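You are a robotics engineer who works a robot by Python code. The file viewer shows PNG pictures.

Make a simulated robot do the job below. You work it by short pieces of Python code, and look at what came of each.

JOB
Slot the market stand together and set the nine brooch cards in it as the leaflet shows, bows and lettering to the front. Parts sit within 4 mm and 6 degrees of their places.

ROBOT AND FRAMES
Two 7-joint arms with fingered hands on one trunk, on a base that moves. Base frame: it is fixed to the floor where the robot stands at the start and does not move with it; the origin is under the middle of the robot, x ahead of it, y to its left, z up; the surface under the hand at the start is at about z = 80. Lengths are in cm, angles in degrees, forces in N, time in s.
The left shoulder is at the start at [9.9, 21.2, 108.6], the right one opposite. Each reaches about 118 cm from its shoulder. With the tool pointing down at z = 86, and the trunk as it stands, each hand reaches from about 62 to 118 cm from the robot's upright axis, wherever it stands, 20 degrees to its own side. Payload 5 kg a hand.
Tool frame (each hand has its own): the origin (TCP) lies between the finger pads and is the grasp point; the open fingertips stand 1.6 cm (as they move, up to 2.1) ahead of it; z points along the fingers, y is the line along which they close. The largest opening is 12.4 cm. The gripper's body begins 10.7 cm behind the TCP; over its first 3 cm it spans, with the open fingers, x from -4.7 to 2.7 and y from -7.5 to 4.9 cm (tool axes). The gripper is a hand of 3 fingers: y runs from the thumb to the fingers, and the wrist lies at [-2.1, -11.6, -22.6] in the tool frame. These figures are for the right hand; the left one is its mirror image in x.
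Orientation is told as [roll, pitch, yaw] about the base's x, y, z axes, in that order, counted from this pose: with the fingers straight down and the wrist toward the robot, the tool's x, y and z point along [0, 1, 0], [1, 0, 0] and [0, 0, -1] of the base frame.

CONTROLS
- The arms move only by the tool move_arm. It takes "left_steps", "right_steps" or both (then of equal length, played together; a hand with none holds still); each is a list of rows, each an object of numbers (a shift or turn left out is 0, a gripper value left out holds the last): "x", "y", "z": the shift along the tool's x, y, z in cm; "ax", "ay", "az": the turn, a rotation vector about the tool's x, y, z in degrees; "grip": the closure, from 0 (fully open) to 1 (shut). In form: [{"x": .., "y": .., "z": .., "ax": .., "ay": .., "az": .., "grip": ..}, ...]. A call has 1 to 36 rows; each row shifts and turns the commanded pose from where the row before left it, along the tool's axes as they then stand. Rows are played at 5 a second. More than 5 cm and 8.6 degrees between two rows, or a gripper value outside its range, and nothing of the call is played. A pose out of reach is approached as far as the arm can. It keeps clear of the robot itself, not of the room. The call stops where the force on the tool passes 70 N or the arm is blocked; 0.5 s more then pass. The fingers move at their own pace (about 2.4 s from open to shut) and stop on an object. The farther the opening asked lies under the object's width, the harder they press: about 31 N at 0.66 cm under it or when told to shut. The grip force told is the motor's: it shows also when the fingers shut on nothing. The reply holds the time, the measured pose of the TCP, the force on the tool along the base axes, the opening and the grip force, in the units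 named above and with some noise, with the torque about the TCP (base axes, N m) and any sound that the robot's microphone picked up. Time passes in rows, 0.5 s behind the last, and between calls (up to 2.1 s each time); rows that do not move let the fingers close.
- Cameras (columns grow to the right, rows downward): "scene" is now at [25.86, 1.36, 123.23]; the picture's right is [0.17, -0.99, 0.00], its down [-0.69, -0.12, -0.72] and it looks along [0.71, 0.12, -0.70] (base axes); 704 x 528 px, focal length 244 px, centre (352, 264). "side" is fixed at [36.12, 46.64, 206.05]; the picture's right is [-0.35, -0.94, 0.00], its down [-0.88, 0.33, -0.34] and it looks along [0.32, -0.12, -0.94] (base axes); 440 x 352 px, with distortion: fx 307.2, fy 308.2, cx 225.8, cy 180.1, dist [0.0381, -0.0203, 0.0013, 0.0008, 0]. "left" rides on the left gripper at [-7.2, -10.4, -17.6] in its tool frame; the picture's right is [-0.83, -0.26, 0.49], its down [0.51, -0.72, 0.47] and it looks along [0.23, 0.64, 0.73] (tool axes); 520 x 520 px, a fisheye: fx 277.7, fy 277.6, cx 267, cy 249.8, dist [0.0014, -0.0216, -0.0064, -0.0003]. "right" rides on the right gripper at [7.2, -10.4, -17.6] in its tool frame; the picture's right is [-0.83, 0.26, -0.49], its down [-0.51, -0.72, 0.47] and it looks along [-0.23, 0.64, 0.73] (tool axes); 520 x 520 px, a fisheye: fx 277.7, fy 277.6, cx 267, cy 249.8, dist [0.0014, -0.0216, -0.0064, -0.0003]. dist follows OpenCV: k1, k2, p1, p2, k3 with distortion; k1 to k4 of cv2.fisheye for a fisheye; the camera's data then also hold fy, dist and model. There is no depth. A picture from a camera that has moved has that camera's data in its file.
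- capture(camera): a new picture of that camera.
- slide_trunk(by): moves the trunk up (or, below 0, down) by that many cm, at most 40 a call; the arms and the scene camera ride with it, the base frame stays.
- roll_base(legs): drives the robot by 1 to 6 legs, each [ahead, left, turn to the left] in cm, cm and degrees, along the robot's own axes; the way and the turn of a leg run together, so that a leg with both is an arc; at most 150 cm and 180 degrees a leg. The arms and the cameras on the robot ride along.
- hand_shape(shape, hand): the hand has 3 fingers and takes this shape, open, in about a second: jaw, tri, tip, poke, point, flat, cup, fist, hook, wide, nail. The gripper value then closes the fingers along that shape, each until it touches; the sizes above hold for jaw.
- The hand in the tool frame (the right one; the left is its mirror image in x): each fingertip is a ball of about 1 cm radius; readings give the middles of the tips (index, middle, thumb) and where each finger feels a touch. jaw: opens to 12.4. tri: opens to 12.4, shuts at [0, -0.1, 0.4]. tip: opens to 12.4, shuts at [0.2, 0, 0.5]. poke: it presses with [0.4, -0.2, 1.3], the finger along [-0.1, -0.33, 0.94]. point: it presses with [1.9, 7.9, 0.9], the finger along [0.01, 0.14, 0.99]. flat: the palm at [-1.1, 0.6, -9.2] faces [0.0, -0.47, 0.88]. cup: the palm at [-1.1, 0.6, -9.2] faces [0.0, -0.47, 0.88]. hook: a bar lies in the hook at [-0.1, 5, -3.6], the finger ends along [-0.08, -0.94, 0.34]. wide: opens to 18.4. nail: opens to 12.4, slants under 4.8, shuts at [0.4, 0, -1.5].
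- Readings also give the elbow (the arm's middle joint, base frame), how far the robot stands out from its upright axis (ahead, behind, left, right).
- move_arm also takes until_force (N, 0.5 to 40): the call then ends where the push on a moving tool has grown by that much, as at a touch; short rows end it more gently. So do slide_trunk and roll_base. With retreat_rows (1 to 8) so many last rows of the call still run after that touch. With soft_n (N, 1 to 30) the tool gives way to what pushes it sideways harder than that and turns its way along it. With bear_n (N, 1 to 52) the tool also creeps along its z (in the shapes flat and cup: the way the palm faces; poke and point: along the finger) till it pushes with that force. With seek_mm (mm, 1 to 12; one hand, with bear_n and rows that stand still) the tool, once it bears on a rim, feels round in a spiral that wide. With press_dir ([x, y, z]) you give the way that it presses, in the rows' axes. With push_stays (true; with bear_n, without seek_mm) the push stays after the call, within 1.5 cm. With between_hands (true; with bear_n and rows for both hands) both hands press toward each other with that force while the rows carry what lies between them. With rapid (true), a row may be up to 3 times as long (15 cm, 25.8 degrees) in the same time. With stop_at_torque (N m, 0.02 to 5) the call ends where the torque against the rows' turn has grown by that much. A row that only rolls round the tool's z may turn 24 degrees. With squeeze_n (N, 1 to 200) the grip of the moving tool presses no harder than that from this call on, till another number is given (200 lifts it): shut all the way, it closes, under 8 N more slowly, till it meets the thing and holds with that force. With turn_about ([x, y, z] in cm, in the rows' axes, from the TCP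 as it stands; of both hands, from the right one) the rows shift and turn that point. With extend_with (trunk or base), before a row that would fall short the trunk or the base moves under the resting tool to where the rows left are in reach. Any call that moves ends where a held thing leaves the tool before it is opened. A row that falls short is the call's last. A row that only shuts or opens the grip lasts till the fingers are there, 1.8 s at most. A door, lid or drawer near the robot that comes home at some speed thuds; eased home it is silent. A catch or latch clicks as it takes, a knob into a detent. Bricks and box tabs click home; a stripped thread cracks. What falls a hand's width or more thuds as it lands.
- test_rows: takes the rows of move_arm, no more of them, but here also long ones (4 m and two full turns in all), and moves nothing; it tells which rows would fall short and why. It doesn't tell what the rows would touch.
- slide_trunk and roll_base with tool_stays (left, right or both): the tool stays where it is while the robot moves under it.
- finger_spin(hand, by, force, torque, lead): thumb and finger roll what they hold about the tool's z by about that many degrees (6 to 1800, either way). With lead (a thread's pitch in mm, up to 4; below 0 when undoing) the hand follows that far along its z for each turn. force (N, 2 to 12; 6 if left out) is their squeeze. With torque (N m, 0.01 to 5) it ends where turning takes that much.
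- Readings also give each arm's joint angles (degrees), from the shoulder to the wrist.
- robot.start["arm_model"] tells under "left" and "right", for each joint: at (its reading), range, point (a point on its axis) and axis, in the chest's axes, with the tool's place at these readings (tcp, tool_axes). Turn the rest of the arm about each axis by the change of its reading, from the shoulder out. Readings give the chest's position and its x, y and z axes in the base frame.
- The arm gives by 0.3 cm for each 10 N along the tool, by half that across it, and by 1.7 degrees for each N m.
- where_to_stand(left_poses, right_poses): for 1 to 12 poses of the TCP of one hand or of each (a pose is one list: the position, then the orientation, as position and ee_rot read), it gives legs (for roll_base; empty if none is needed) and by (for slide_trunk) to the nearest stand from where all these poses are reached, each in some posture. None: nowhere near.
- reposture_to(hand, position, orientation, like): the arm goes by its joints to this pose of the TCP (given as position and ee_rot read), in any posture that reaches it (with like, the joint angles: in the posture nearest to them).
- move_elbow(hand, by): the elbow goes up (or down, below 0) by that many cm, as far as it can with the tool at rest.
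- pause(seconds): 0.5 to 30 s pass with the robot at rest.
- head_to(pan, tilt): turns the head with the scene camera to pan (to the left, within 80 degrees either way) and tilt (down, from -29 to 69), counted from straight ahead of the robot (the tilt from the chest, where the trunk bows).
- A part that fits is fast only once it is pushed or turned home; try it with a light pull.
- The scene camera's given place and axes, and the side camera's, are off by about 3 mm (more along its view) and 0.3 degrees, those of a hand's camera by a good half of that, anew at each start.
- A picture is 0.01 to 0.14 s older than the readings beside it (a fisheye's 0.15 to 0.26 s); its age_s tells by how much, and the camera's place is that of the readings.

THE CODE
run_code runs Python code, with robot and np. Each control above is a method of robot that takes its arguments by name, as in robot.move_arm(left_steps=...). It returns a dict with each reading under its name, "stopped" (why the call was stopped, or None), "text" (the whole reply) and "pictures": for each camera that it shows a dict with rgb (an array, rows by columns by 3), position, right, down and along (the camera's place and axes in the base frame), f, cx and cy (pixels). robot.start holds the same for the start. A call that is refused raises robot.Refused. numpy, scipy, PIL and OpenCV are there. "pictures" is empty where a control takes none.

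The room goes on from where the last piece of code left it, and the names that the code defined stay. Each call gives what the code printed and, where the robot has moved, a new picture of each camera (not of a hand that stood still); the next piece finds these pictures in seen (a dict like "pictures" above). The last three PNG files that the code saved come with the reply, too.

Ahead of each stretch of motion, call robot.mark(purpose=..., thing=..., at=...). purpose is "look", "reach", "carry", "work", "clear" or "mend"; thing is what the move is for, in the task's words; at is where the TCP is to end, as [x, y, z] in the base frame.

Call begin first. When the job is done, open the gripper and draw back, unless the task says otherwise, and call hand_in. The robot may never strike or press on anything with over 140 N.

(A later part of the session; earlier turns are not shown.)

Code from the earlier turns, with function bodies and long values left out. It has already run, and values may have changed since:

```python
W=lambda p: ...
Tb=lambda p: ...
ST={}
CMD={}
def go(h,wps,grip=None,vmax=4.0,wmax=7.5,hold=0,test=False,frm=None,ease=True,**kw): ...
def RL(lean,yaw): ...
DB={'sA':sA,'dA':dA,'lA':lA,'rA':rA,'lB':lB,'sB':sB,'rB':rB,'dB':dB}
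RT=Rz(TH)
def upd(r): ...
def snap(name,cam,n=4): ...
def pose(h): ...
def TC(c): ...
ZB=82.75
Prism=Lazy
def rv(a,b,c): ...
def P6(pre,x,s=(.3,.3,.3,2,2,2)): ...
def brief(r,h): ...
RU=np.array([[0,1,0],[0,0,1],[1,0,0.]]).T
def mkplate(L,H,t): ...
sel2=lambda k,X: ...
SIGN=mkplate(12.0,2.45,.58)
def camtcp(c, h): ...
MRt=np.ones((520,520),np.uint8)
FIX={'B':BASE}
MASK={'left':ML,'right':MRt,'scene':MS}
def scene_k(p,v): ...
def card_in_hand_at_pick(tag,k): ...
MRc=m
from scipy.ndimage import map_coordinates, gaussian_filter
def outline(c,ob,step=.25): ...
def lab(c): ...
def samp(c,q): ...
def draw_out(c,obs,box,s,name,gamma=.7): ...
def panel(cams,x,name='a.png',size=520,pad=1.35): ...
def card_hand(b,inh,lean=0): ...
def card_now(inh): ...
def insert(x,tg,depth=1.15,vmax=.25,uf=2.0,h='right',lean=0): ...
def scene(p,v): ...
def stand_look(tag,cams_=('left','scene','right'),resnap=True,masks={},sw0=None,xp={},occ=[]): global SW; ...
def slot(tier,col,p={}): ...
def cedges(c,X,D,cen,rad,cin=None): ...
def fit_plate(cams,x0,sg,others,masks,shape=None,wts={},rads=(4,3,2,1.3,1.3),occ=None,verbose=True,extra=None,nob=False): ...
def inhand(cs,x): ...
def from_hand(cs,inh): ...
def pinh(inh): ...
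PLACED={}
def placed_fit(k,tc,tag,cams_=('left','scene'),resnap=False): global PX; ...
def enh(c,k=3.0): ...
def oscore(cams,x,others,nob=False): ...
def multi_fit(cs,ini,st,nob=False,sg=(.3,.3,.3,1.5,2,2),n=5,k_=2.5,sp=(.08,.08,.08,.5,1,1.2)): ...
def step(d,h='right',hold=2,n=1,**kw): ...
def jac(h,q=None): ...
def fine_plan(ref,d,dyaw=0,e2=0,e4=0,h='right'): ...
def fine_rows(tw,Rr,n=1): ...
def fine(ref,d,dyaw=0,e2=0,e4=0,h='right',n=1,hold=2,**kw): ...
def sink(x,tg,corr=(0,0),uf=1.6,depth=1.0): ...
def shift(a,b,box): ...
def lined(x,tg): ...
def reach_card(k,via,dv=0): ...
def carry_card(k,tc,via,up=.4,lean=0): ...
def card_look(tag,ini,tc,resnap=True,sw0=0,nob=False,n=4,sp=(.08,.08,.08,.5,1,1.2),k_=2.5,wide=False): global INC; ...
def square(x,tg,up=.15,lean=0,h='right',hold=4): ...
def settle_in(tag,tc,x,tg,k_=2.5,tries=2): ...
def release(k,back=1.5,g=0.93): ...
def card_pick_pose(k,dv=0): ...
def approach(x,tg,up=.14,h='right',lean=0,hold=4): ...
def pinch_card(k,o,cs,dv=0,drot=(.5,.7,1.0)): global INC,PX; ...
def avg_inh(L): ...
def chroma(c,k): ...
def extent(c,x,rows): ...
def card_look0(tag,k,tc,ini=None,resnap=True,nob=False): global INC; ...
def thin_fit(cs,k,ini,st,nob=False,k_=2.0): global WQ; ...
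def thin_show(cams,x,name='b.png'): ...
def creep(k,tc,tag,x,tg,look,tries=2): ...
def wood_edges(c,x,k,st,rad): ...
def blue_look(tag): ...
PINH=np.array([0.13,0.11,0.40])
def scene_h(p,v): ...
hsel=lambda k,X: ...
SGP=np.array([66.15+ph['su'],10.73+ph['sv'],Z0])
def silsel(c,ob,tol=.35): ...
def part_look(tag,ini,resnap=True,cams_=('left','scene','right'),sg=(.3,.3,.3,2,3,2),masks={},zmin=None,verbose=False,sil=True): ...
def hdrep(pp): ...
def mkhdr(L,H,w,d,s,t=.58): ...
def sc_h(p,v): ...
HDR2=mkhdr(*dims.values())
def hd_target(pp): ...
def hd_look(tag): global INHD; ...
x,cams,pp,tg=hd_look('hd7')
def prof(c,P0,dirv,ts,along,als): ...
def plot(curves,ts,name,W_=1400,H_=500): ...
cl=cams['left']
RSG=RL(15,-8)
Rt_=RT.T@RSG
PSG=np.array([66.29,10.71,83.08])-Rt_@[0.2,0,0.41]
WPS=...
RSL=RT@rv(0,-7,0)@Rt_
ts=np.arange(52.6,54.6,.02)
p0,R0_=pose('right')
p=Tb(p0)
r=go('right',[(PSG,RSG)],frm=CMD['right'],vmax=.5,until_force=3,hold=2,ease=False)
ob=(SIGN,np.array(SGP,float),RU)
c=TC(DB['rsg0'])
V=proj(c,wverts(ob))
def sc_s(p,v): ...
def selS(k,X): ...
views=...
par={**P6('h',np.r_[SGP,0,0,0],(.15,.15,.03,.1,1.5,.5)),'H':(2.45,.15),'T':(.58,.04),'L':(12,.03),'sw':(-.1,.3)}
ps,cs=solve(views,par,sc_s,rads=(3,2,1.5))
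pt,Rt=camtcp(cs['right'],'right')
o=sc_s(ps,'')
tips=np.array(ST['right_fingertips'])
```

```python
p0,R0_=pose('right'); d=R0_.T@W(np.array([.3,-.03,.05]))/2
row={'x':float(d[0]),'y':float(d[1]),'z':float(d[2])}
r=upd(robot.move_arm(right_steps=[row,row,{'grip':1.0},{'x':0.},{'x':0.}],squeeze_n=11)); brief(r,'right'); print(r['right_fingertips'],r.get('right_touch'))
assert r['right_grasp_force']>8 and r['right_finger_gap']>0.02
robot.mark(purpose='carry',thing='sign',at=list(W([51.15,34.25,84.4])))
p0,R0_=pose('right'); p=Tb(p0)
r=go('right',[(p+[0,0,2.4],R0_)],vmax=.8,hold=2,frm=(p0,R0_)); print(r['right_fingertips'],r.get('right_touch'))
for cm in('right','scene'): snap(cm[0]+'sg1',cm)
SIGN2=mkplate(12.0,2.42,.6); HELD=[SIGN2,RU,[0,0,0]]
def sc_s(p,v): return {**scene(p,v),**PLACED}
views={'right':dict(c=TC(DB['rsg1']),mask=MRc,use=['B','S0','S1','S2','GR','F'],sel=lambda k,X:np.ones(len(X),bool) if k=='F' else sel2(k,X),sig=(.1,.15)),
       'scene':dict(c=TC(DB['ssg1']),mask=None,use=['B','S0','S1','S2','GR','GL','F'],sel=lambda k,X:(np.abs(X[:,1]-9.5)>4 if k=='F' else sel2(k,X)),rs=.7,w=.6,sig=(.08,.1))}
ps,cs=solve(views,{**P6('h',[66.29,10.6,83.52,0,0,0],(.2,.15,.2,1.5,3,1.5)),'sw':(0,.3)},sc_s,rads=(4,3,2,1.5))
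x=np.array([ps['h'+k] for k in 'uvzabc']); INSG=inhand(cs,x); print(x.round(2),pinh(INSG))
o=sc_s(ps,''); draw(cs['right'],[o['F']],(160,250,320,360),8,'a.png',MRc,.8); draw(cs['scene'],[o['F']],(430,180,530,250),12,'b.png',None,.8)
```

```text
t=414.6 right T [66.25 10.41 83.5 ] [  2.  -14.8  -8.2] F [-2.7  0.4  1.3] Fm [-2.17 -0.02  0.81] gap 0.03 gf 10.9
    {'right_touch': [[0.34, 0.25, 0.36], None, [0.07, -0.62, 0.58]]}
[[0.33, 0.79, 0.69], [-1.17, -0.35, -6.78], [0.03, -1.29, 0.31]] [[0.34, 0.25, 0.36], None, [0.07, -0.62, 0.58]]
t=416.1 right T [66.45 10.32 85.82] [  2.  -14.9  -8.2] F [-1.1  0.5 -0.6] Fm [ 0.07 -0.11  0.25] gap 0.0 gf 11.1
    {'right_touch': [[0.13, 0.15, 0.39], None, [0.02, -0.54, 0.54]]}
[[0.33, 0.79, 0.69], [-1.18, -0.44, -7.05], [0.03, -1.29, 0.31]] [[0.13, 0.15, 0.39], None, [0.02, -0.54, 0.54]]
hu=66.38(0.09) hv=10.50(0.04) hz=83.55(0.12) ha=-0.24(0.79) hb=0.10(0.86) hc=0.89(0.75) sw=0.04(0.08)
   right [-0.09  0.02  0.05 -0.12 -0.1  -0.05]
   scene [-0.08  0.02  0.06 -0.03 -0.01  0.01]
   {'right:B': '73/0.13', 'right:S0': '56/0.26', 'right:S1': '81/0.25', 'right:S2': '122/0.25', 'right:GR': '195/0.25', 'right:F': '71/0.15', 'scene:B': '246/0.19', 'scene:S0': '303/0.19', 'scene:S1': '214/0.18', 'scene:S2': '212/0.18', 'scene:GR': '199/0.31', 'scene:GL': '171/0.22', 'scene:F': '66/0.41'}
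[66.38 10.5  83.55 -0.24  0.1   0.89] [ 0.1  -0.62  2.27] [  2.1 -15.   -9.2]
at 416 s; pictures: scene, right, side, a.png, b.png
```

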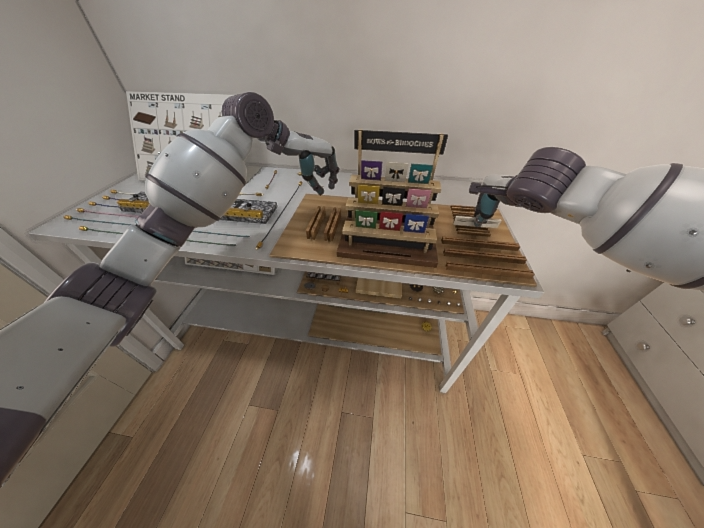

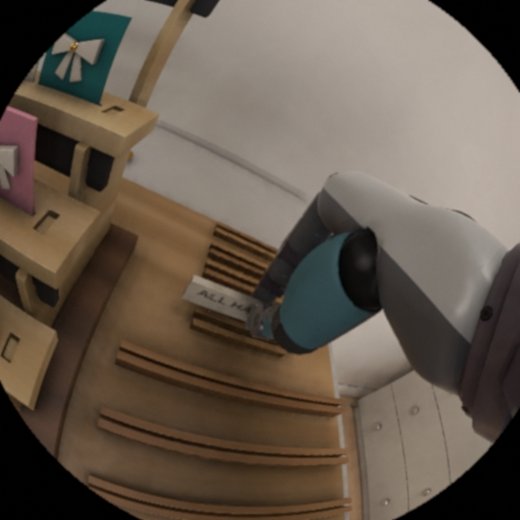

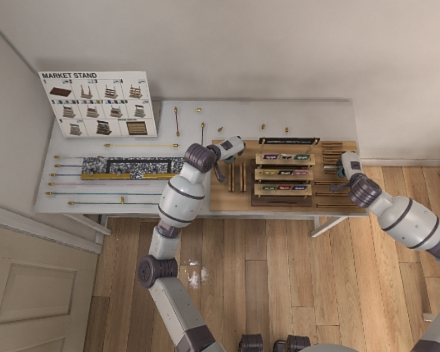

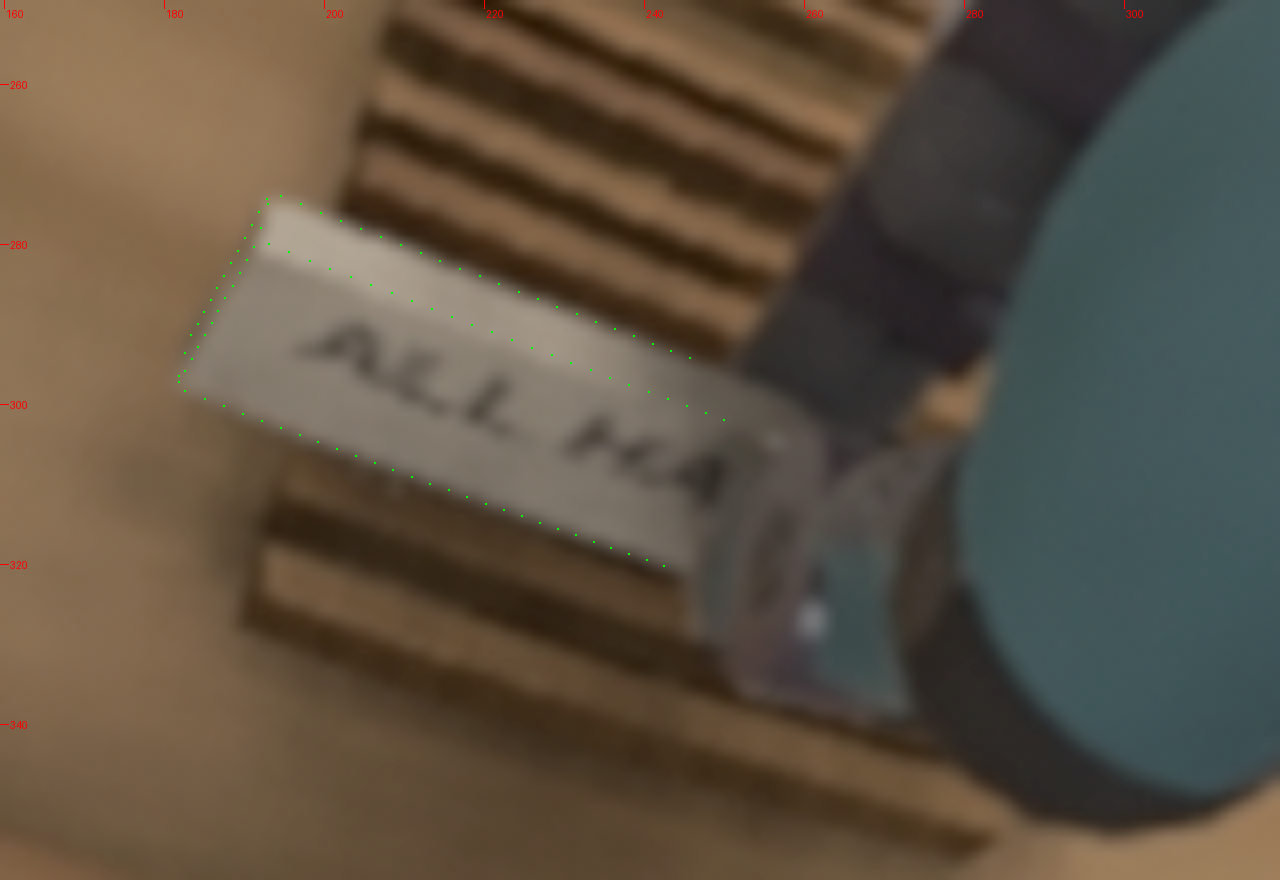

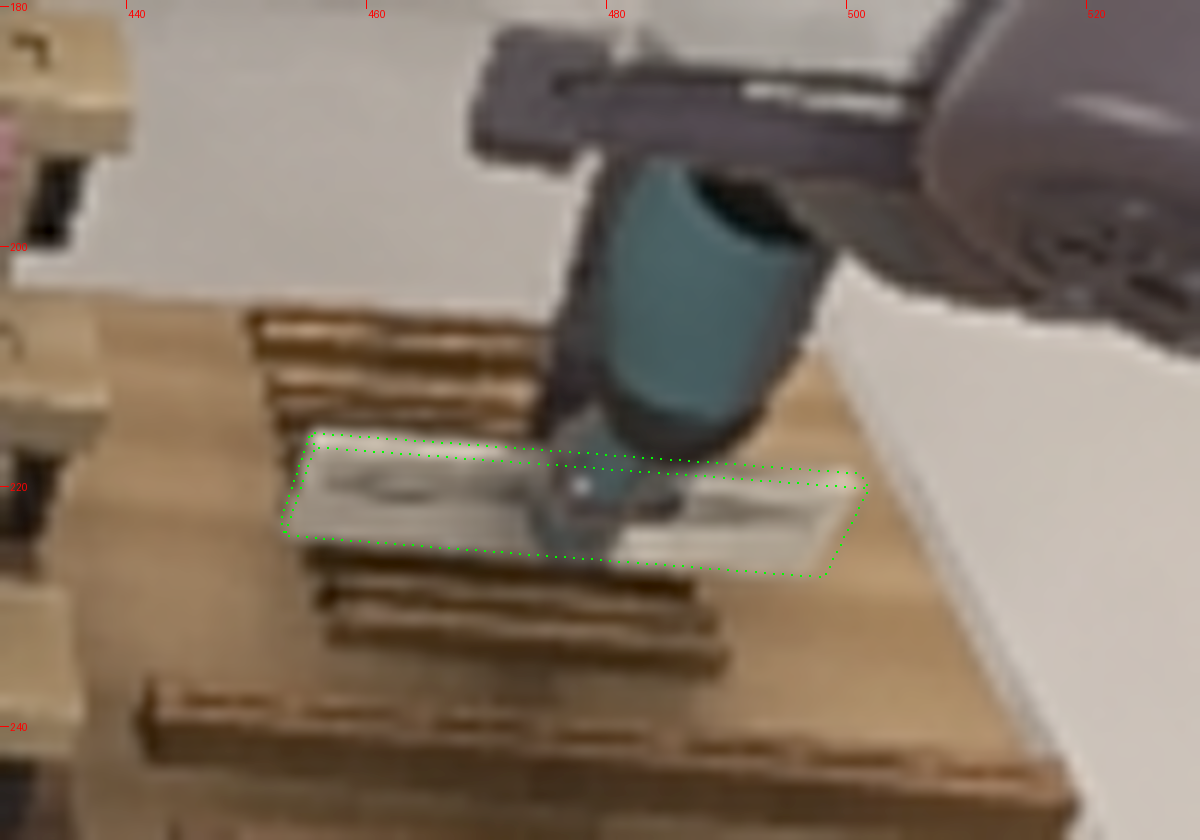

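```python
TILT=7
def H_(b,l=TILT): return card_hand(b,INSG,l)
wps=[H_([60,10.8,85.3],2),H_([52,13.5,85.6],5),H_([48.8,22,85.3]),H_([48.8,30.5,84.8]),H_([49.7,34.0,84.0])]
print([w[0].round(1) for w in wps],R2e(RT.T@wps[-1][1]))
r=go('right',wps,vmax=3.5,frm=CMD['right'])
r=go('right',[H_([50.5,34.36,83.5]),H_([51.25,34.36,83.25])],vmax=.45,hold=4,frm=CMD['right'],until_force=2.5)
print(r['right_fingertips'],r.get('right_touch'))
for cm in('right','scene','left'): snap(cm[0]+'sg2',cm)
x=card_now(INSG); print(x.round(2))
zoom(DB['lsg2'],(420,80,520,280),6,'a.png',10,.6); zoom(DB['rsg2'],(130,220,330,360),7,'b.png',10,.6); zoom(DB['ssg2'],(335,205,445,275),11,'c.png',10,.7)
```

```text
[array([59.9, 10.6, 87.6]), array([51.8, 13.3, 87.9]), array([48.5, 21.8, 87.6]), array([48.5, 30.3, 87.1]), array([49.4, 33.8, 86.3])] [  3.31515894 -21.90551887  -9.55989722]
t=419.2 right T [49.48 33.99 86.42] [  3.4 -22.   -9.6] F [-0.1 -0.1 -0.2] gap 0.0 gf 10.6
    {'right_touch': [[0.13, 0.15, 0.37], None, [0.07, -0.59, 0.51]]}
t=421.3 right T [51.12 34.29 85.57] [  3.4 -21.9  -9.6] F [-0.1 -0.   0. ] Fm [-0.03  0.12  0.19] gap 0.0 gf 11.0
    {'right_touch': [[0.3, 0.15, 0.41], None, [0.08, -0.55, 0.48]]}
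[[0.33, 0.79, 0.69], [-1.16, -0.35, -7.12], [0.03, -1.29, 0.31]] [[0.3, 0.15, 0.41], None, [0.08, -0.55, 0.48]]
[51.42 34.47 83.24  0.04 -7.01 -0.03]
at 421 s; pictures: scene, right, side, a.png, b.png, c.png
```

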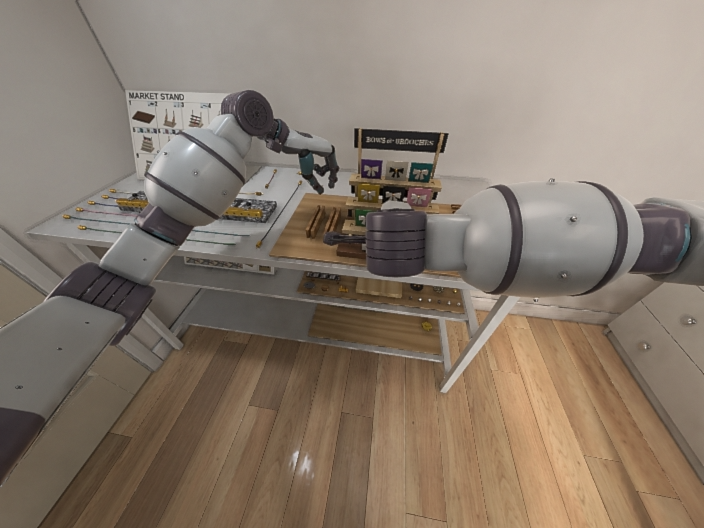

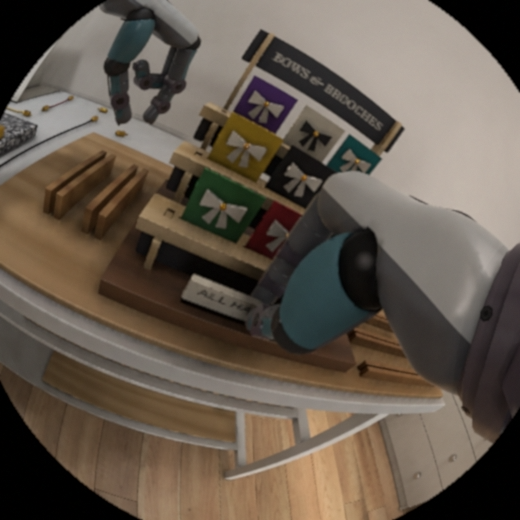

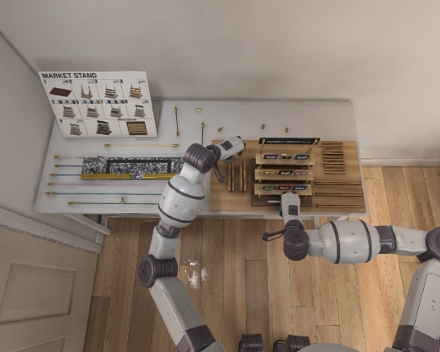

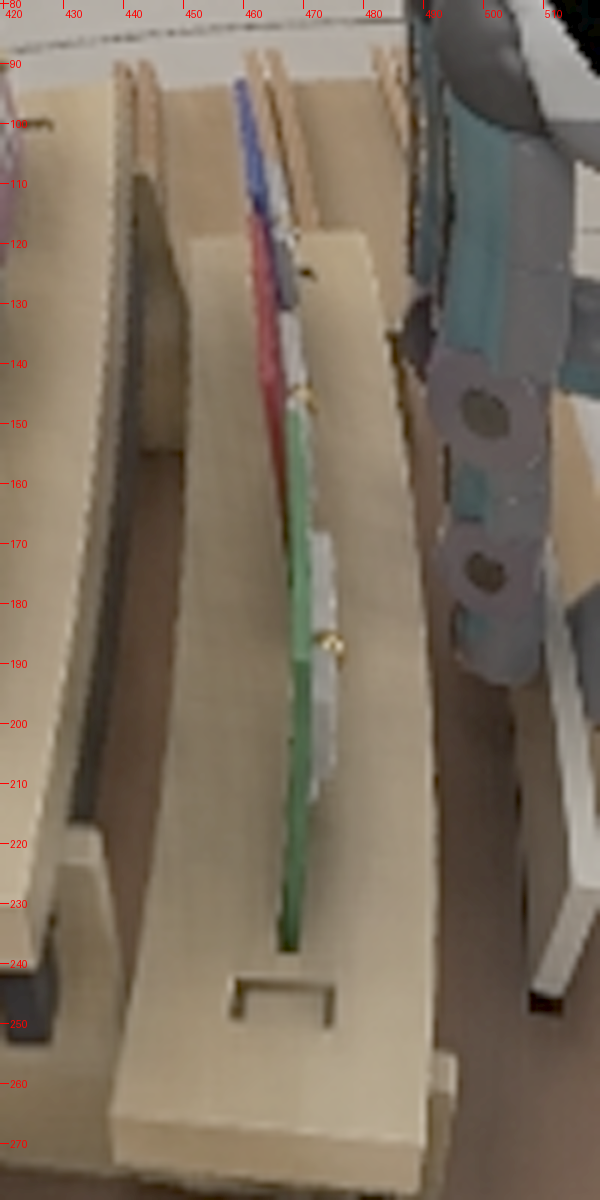

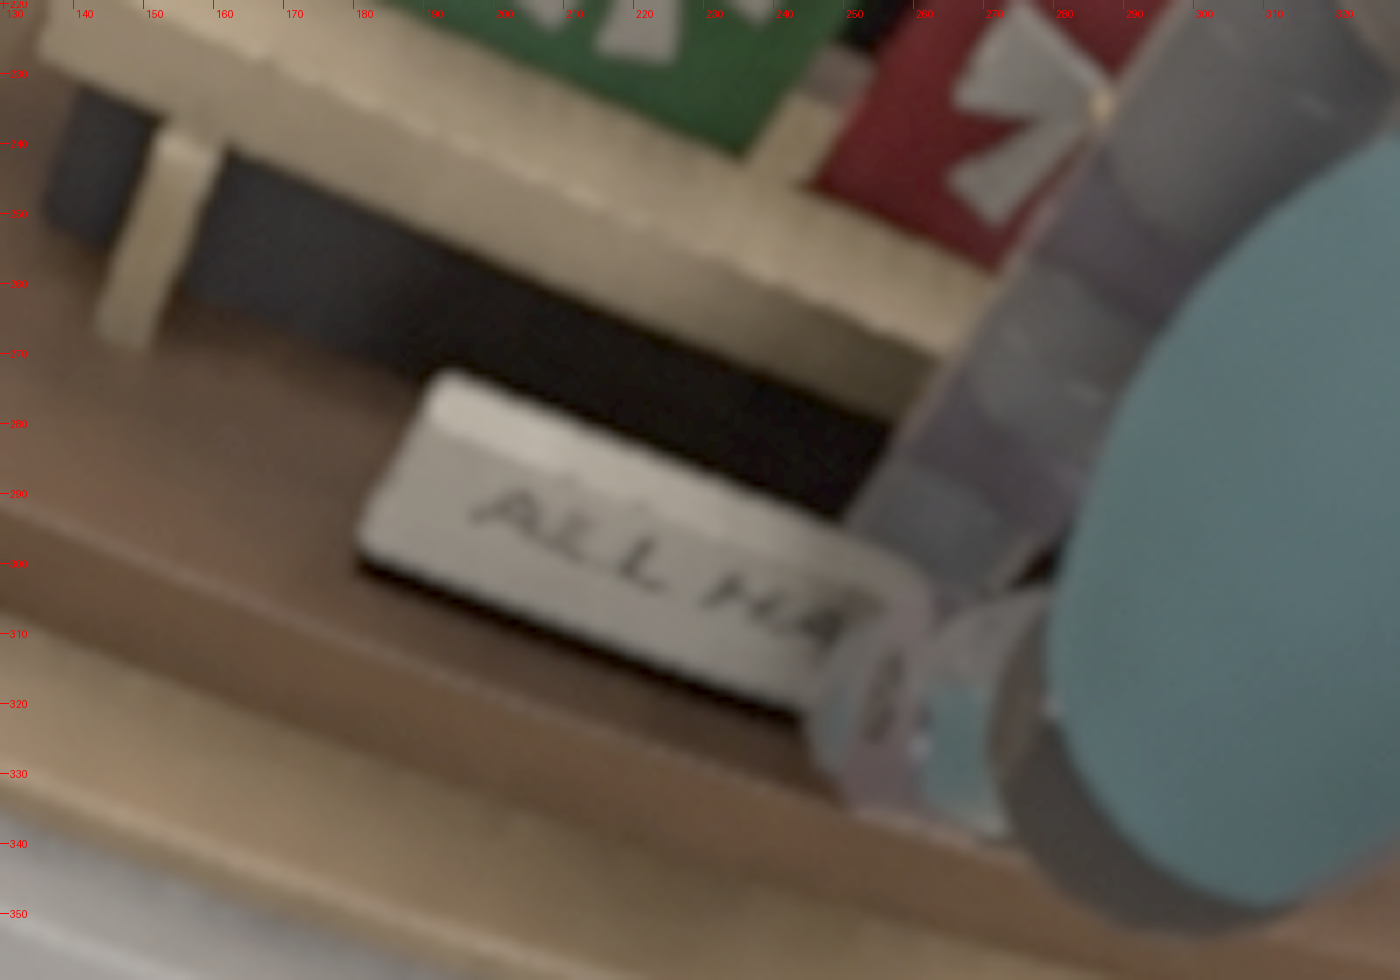

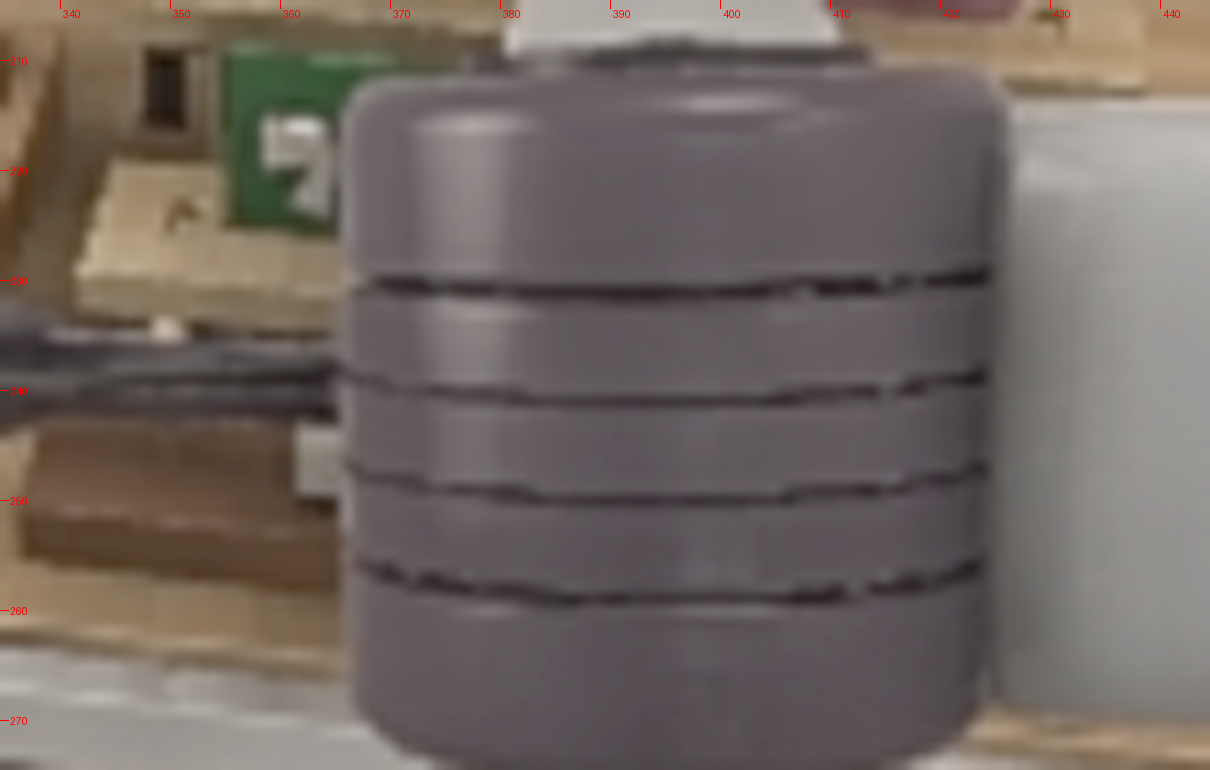

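```python
ML2=MASK['left'].copy(); ML2[:196,489:]=0; ML2[:203,514:]=0; ML2[:150,483:]=0
MR2=MRc.copy()
SLT=np.array([51.41,34.36,ZB])
def vis2(c,X,objs,mask=None):
    o=np.array(c['position']); v=np.ones(len(X),bool)
    for pr,p,R in objs: v&=~pr.blocks((o-p)@R,(X-p)@R)
    uv=proj(c,X); H,Wd=c['rgb'].shape[:2]
    v&=(uv[:,0]>2)&(uv[:,1]>2)&(uv[:,0]<Wd-2.5)&(uv[:,1]<H-3)
    if c.get('model')=='fisheye': v&=np.hypot(uv[:,0]-267,uv[:,1]-250)<278
    if mask is not None:
        q=np.round(uv[v]).astype(int); v[np.where(v)[0][mask[q[:,1],q[:,0]]==0]]=False
    return v
vis=vis2
Bp=FIX['B'][0]; print([np.round(l,2).tolist() for l in Bp.loops][:1],Bp.t)
lo=[np.array(l) for l in Bp.loops]; lo[-1]=np.array(rectl(SLT[0],SLT[1],.69,12.14))
FIX['B']=(Prism(lo[0],Bp.t,lo[1:]),FIX['B'][1],FIX['B'][2])
def sg_look(tag,resnap=True,ini=None):
    global INSG
    if resnap:
        for cm in('right','left'): snap(cm[0]+tag,cm)
    x=card_now(INSG) if ini is None else np.array(ini,float)
    use=[k for k in FIX if k[:2]!='RA']+['GL','GR']
    occ=(SIGN2,x[:3],rv(*x[3:])@RU)
    views={'left':dict(c=TC(DB['l'+tag]),mask=ML2,use=use,sel=sel2),'right':dict(c=TC(DB['r'+tag]),mask=MR2,use=use,sel=sel2)}
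    p1,cs=solve(views,{'sw':(0,.5),'GLa':(0,.2),'GRa':(0,.2),'GLu':(.03,.03),'GRu':(.04,.03)},lambda p,v:{**scene(p,v),**PLACED,'occ':occ},rads=(4,3,2,1.5),verbose=False)
    x=from_hand(cs,INSG) if ini is None else x
    views={'left':dict(c=cs['left'],mask=ML2,use=use+['F'],sel=lambda k,X:np.ones(len(X),bool) if k=='F' else sel2(k,X),sig=(.08,.1)),'right':dict(c=cs['right'],mask=MR2,use=use+['F'],sel=lambda k,X:np.ones(len(X),bool) if k=='F' else sel2(k,X),sig=(.08,.1))}
    pp,cs=solve(views,{**P6('h',x,(.2,.2,.2,1.2,2,1.2)),'sw':(p1['sw'],.5),'GLa':(0,.2),'GRa':(0,.2),'GLu':(.03,.03),'GRu':(.04,.03)},sc_s,rads=(2.5,2,1.5,1.3),verbose=True)
    x=np.array([pp['h'+k] for k in 'uvzabc']); o=sc_s(pp,''); Rm=rv(*x[3:])
    for nm,s in(('left end',1),('right end',-1)): print('  ',nm,'bottom middle minus slot',(x[:3]+Rm@[0,6*s,0]-SLT-[0,6*s,0]).round(2))
    print('   x',x.round(2),'tcp',camtcp(cs['right'],'right')[0].round(2),'in hand',pinh(inhand(cs,x)))
    draw(cs['left'],[o['F'],o['B'],o['S0']],(470,160,520,260),12,'a.png',None,.55,list(o.values())); draw(cs['right'],[o['F'],o['B'],o['S0']],(160,255,270,335),12,'b.png',MR2,.55,list(o.values()))
    return x,cs,pp
x,cams,pp=sg_look('sg2',False)
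```

```text
[[[50.17, 21.89], [71.17, 21.89], [71.17, 46.89], [50.17, 46.89]]] 1.6
hu=51.44(0.03) hv=34.55(0.02) hz=83.26(0.03) ha=0.49(0.49) hb=-8.60(0.55) hc=0.36(0.35) sw=-0.03(0.06) GLa=0.04(0.05) GRa=-0.12(0.08) GLu=0.03(0.01) GRu=0.04(0.01)
   left [-0.  0.  0. -0. -0. -0.]
   right [ 0.  0. -0. -0.  0. -0.]
   {'left:B': '142/0.17', 'left:S0': '286/0.18', 'left:S1': '341/0.17', 'left:S2': '338/0.08', 'left:GL': '288/0.20', 'left:GR': '125/0.30', 'left:F': '48/0.35', 'right:B': '166/0.21', 'right:S0': '168/0.32', 'right:S1': '135/0.44', 'right:S2': '49/0.57', 'right:GL': '231/0.46', 'right:GR': '53/0.36', 'right:F': '56/0.12'}
   left end bottom middle minus slot [-0.01  0.19  0.56]
   right end bottom middle minus slot [0.07 0.19 0.46]
   x [51.44 34.55 83.26  0.49 -8.6   0.36] tcp [51.11 34.29 85.63] in hand [ 0.17 -0.62  2.32] [  1.4 -13.5  -9.4]
at 421 s; pictures: a.png, b.png
```

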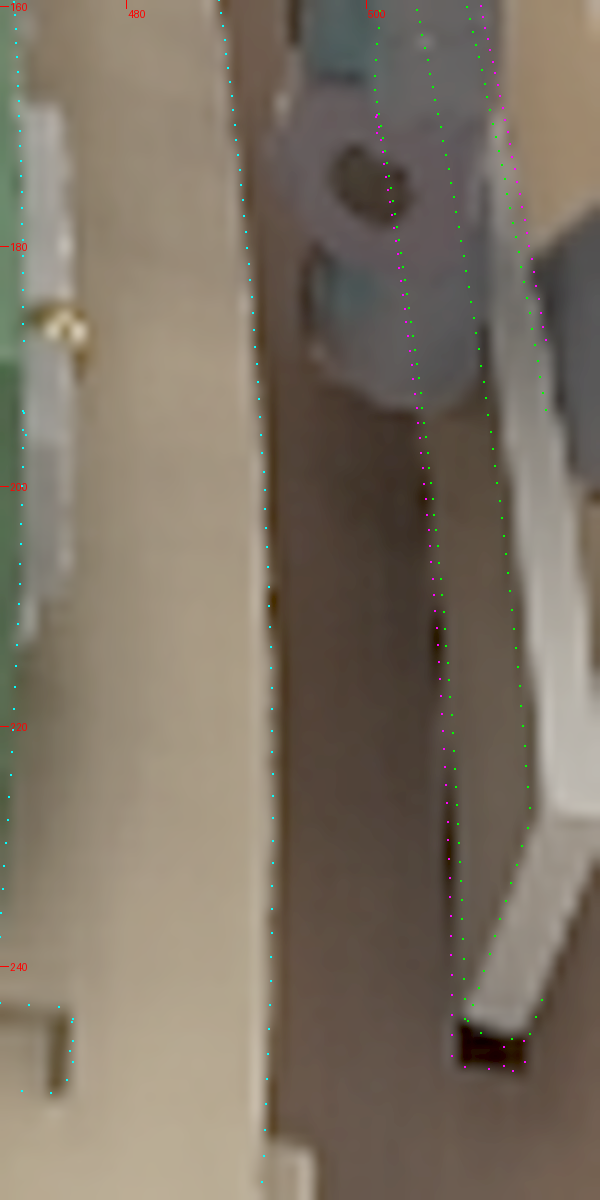

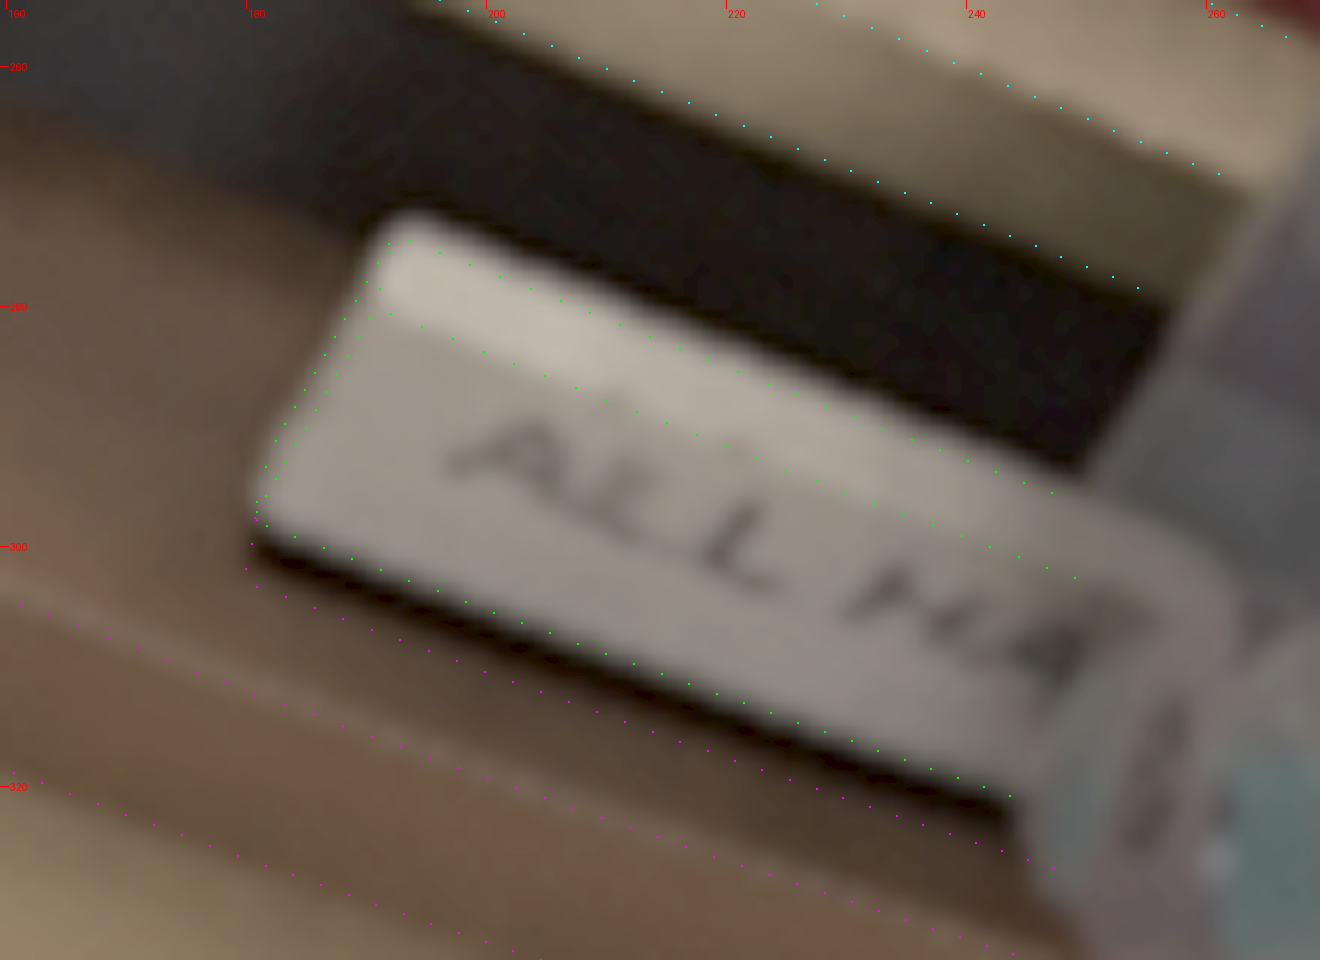

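```python
def sg_pts(c,x):
    # sub-pixel edges of the sign in the left picture, as rows of (edge name, point)
    g=np.asarray(c['rgb'],float).mean(2); out=[]
    for y in range(164,250,2):
        xs=np.arange(503,519.01,.1); pr=map_coordinates(g,[np.full_like(xs,y),xs],order=3,mode='nearest'); d=np.gradient(pr,xs)
        i=d.argmax(); j=d.argmin(); out.append((y,xs[i].round(1),int(d[i]),xs[j].round(1),int(d[j])))
    return out
c=cams['left']; o=sc_s(pp,''); Rm=rv(*x[3:])
def line_x(P0,P1,y):
    q=proj(c,P0+np.linspace(0,1,60)[:,None]*(P1-P0)); return np.interp(y,q[:,1],q[:,0],left=np.nan,right=np.nan)
for y,a,ga,b,gb in sg_pts(c,x):
    e=[line_x(x[:3]+Rm@[s*.3,-6,h],x[:3]+Rm@[s*.3,6,h],y) for s,h in((1,2.42),(-1,2.42))]
    print(y,a,ga,b,gb,np.round(e,1))
print(proj(c,np.array([x[:3]+Rm@[s*.3,t*6,h] for t in(-1,1) for h in(2.42,0) for s in(1,-1)])).round(1))
zoom(DB['lsg2'],(495,155,520,190),30,'a.png',5,.8); zoom(DB['lsg2'],(495,220,520,255),30,'b.png',5,.7)
```

```text
164 511.5 31 512.8 -4 [505.  509.3]
166 511.3 21 509.2 -3 [505.4 509.8]
168 511.4 22 512.8 -3 [505.8 510.2]
170 510.4 53 511.6 -34 [506.2 510.6]
172 510.3 30 511.6 -19 [506.6 511.1]
174 503.5 29 512.5 -13 [507.  511.5]
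176 510.6 43 509.4 -17 [507.3 511.9]
178 510.5 39 517.4 -22 [507.7 512.2]
180 510.5 19 515.3 -24 [508.  512.6]
182 510.4 16 513.6 -40 [508.4 513. ]
184 510.6 18 514.3 -25 [508.7 513.4]
186 510.5 25 514.5 -44 [509.  513.7]
188 510.5 53 509.3 -27 [509.3 514.1]
190 510.6 44 515.5 -45 [509.6 514.4]
192 511.3 36 515.5 -65 [509.9 514.7]
194 511.5 59 515.6 -47 [510.2 515. ]
196 511.5 68 516.5 -59 [510.5 515.3]
198 511.8 40 516.5 -74 [510.7 515.6]
200 512.5 68 516.6 -29 [511.  515.9]
202 512.5 79 517.5 -45 [511.2 516.2]
204 512.5 71 517.5 -64 [511.5 516.5]
206 512.6 55 517.5 -57 [511.7 516.7]
208 513.4 68 518.0 -38 [511.9 517. ]
210 513.5 93 518.5 -69 [512.1 517.3]
212 513.5 99 518.5 -91 [512.4 517.5]
214 513.6 76 518.5 -102 [512.6 517.7]
216 514.3 65 518.5 -64 [512.7 517.9]
218 514.5 97 518.5 -28 [512.9 518.2]
220 514.5 114 515.8 -26 [513.1 518.4]
222 514.5 110 515.8 -19 [513.3 518.6]
224 514.5 91 513.2 -15 [513.4 518.7]
226 514.7 70 506.4 -15 [513.6 518.9]
228 514.4 50 506.4 -21 [  nan 519.1]
230 513.5 59 506.4 -29 [nan nan]
232 512.7 41 518.5 -67 [nan nan]
234 512.4 44 517.6 -65 [nan nan]
236 511.5 49 516.7 -45 [nan nan]
238 510.5 41 516.5 -61 [nan nan]
240 509.7 34 515.5 -60 [nan nan]
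242 509.2 28 514.5 -63 [nan nan]
244 508.5 49 513.6 -55 [nan nan]
246 513.6 16 507.5 -40 [nan nan]
248 513.5 25 507.5 -36 [nan nan]
[[501.9 149.9]
 [506.2 150.7]
 [500.6 166.5]
 [504.8 167.2]
 [513.7 227.7]
 [519.2 228.8]
 [508.3 245.3]
 [513.4 246.3]]
at 421 s; pictures: a.png, b.png
```

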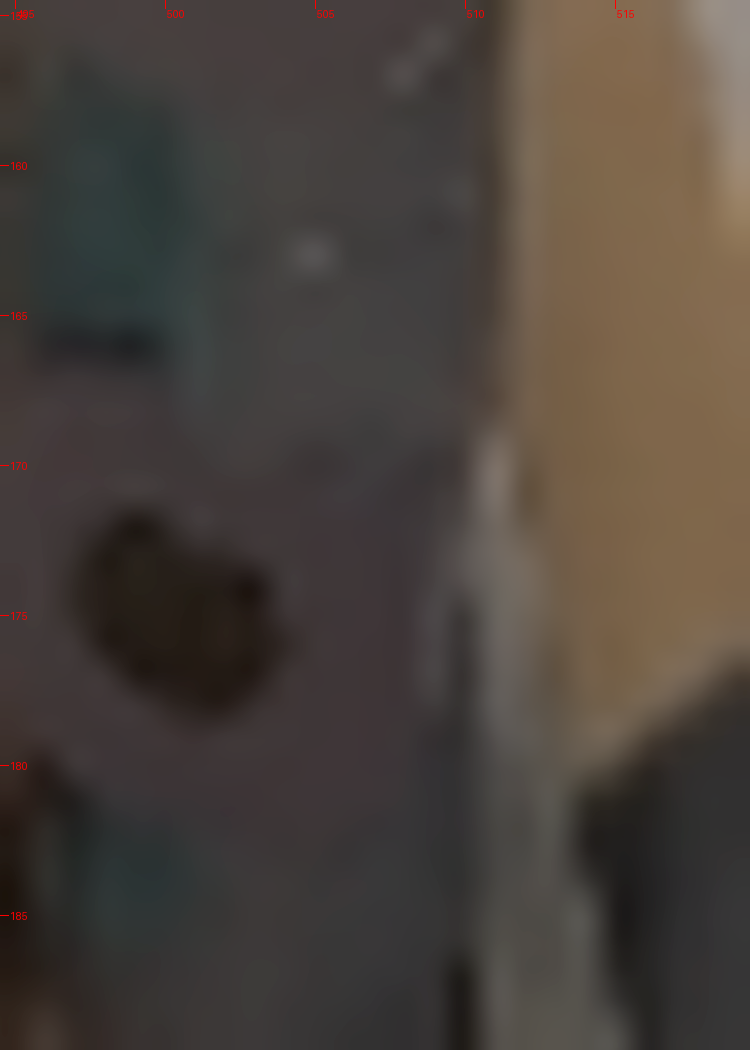

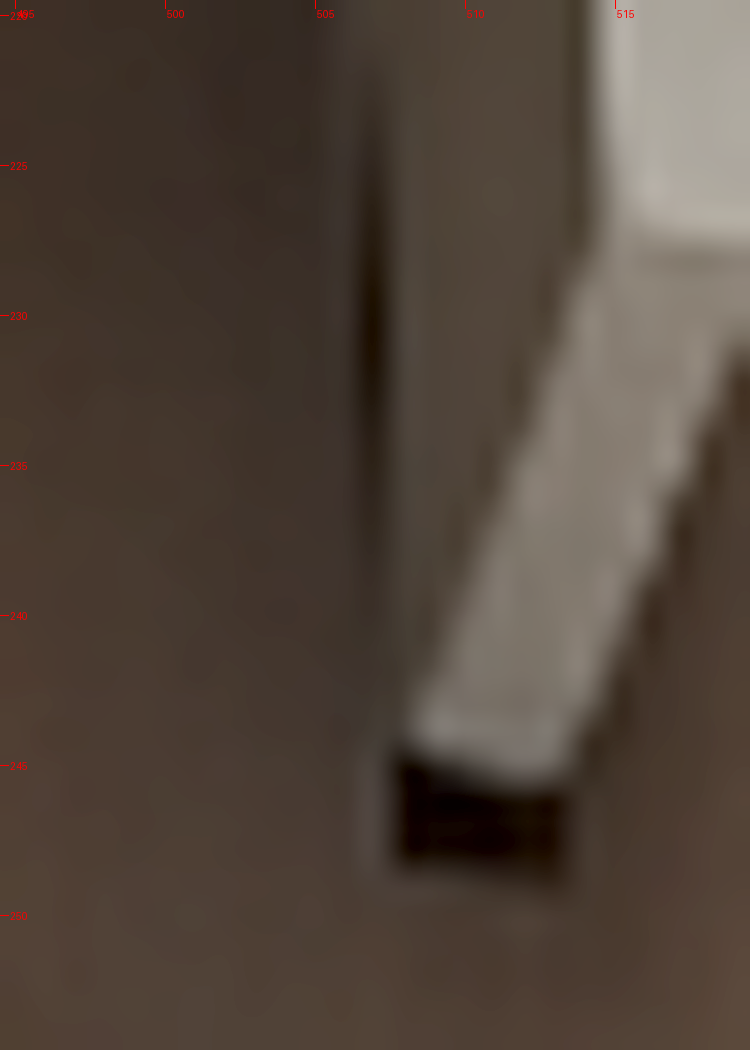

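```python
x,cams,pp=sg_look('sg2',False,ini=[51.45,34.48,83.3,0.2,-11.2,0.15])
```

```text
hu=51.43(0.03) hv=34.56(0.02) hz=83.28(0.04) ha=0.76(0.55) hb=-10.00(0.64) hc=0.26(0.36) sw=-0.04(0.06) GLa=0.04(0.05) GRa=-0.11(0.08) GLu=0.03(0.01) GRu=0.04(0.01)
   left [-0.  0.  0. -0. -0. -0.]
   right [ 0.    0.   -0.01 -0.   -0.01 -0.  ]
   {'left:B': '142/0.16', 'left:S0': '286/0.18', 'left:S1': '341/0.17', 'left:S2': '338/0.08', 'left:GL': '289/0.20', 'left:GR': '125/0.30', 'left:F': '52/0.43', 'right:B': '167/0.20', 'right:S0': '168/0.32', 'right:S1': '135/0.44', 'right:S2': '50/0.57', 'right:GL': '231/0.46', 'right:GR': '53/0.36', 'right:F': '53/0.28'}
   left end bottom middle minus slot [-0.01  0.19  0.61]
   right end bottom middle minus slot [0.06 0.2  0.45]
   x [ 51.43  34.56  83.28   0.76 -10.     0.26] tcp [51.11 34.29 85.63] in hand [ 0.18 -0.63  2.3 ] [  0.9 -12.1  -9.2]
at 421 s; pictures: a.png, b.png
```

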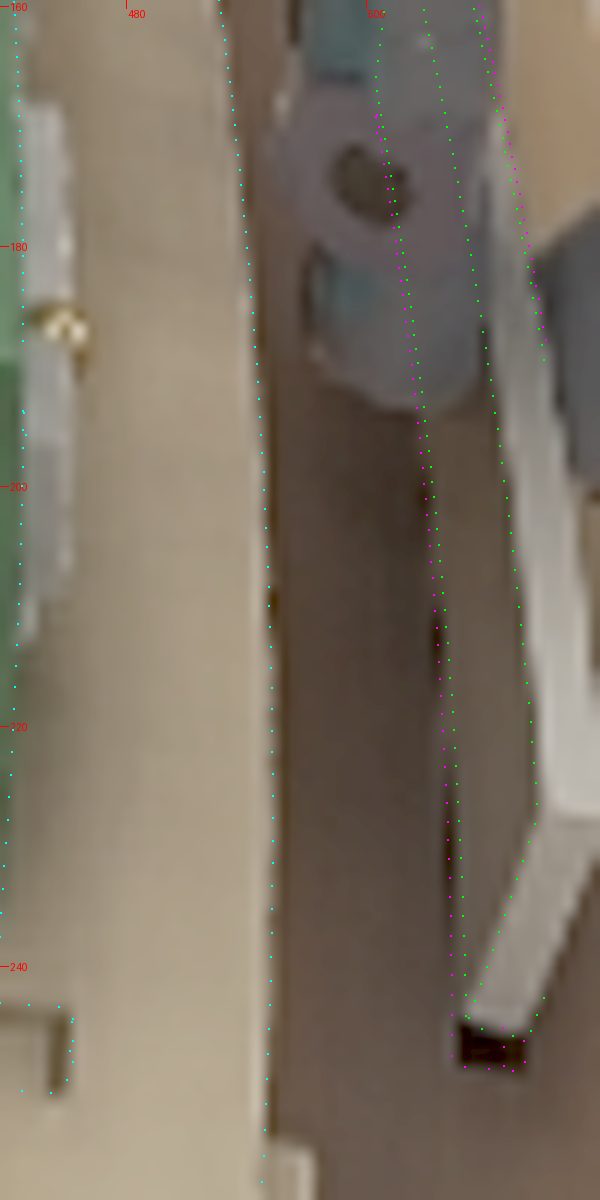

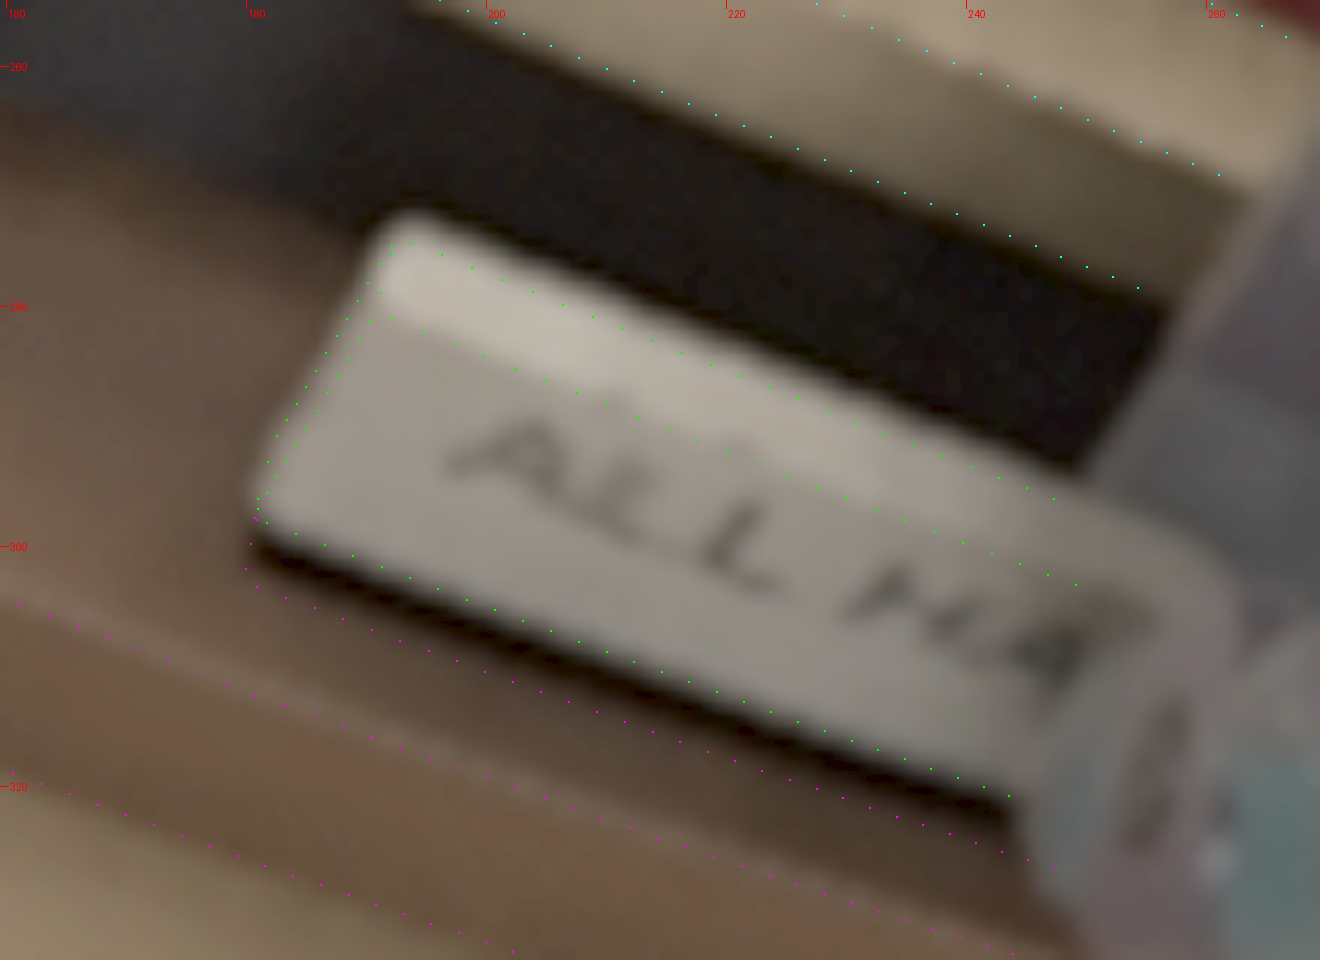

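```python
SIGN2=mkplate(12.0,2.48,.59); HELD=[SIGN2,RU,[0,0,0]]
x1=np.array([51.43,34.54,83.28,0.45,-10.8,0.15]); INSG=inhand(cams,x1)
square(x1,np.array([51.43,34.36,ZB]),up=.22,lean=10.8)
x,cams,pp=sg_look('sg3')
```

```text
step [-0.   -0.16 -0.31] 5
t=423.2 right T [51.15 34.19 85.32] [  2.9 -22.   -9.4] F [-0.  -1.  -0.3] Fm [ 0.02  0.13 -0.12] gap 0.0 gf 10.7
    {'right_touch': [[0.16, 0.11, 0.39], None, [0.12, -0.51, 0.48]]}
hu=51.50(0.03) hv=34.42(0.02) hz=83.02(0.04) ha=0.69(0.50) hb=-11.27(0.45) hc=0.53(0.32) sw=-0.03(0.06) GLa=-0.00(0.05) GRa=-0.15(0.08) GLu=0.03(0.01) GRu=0.05(0.01)
   left [ 0.    0.   -0.   -0.01 -0.   -0.  ]
   right [-0.   -0.   -0.01  0.   -0.03  0.01]
   {'left:B': '144/0.17', 'left:S0': '286/0.17', 'left:S1': '340/0.17', 'left:S2': '340/0.16', 'left:GL': '288/0.21', 'left:GR': '124/0.30', 'left:F': '55/0.30', 'right:B': '154/0.17', 'right:S0': '164/0.21', 'right:S1': '136/0.47', 'right:S2': '50/0.60', 'right:GL': '238/0.52', 'right:GR': '51/0.33', 'right:F': '59/0.18'}
   left end bottom middle minus slot [0.03 0.06 0.34]
   right end bottom middle minus slot [0.16 0.06 0.21]
   x [ 51.5   34.42  83.02   0.69 -11.27   0.53] tcp [51.14 34.18 85.4 ] in hand [ 0.18 -0.59  2.33] [  0.3 -11.1  -9.2]
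at 423 s; pictures: scene, side, a.png, b.png
```

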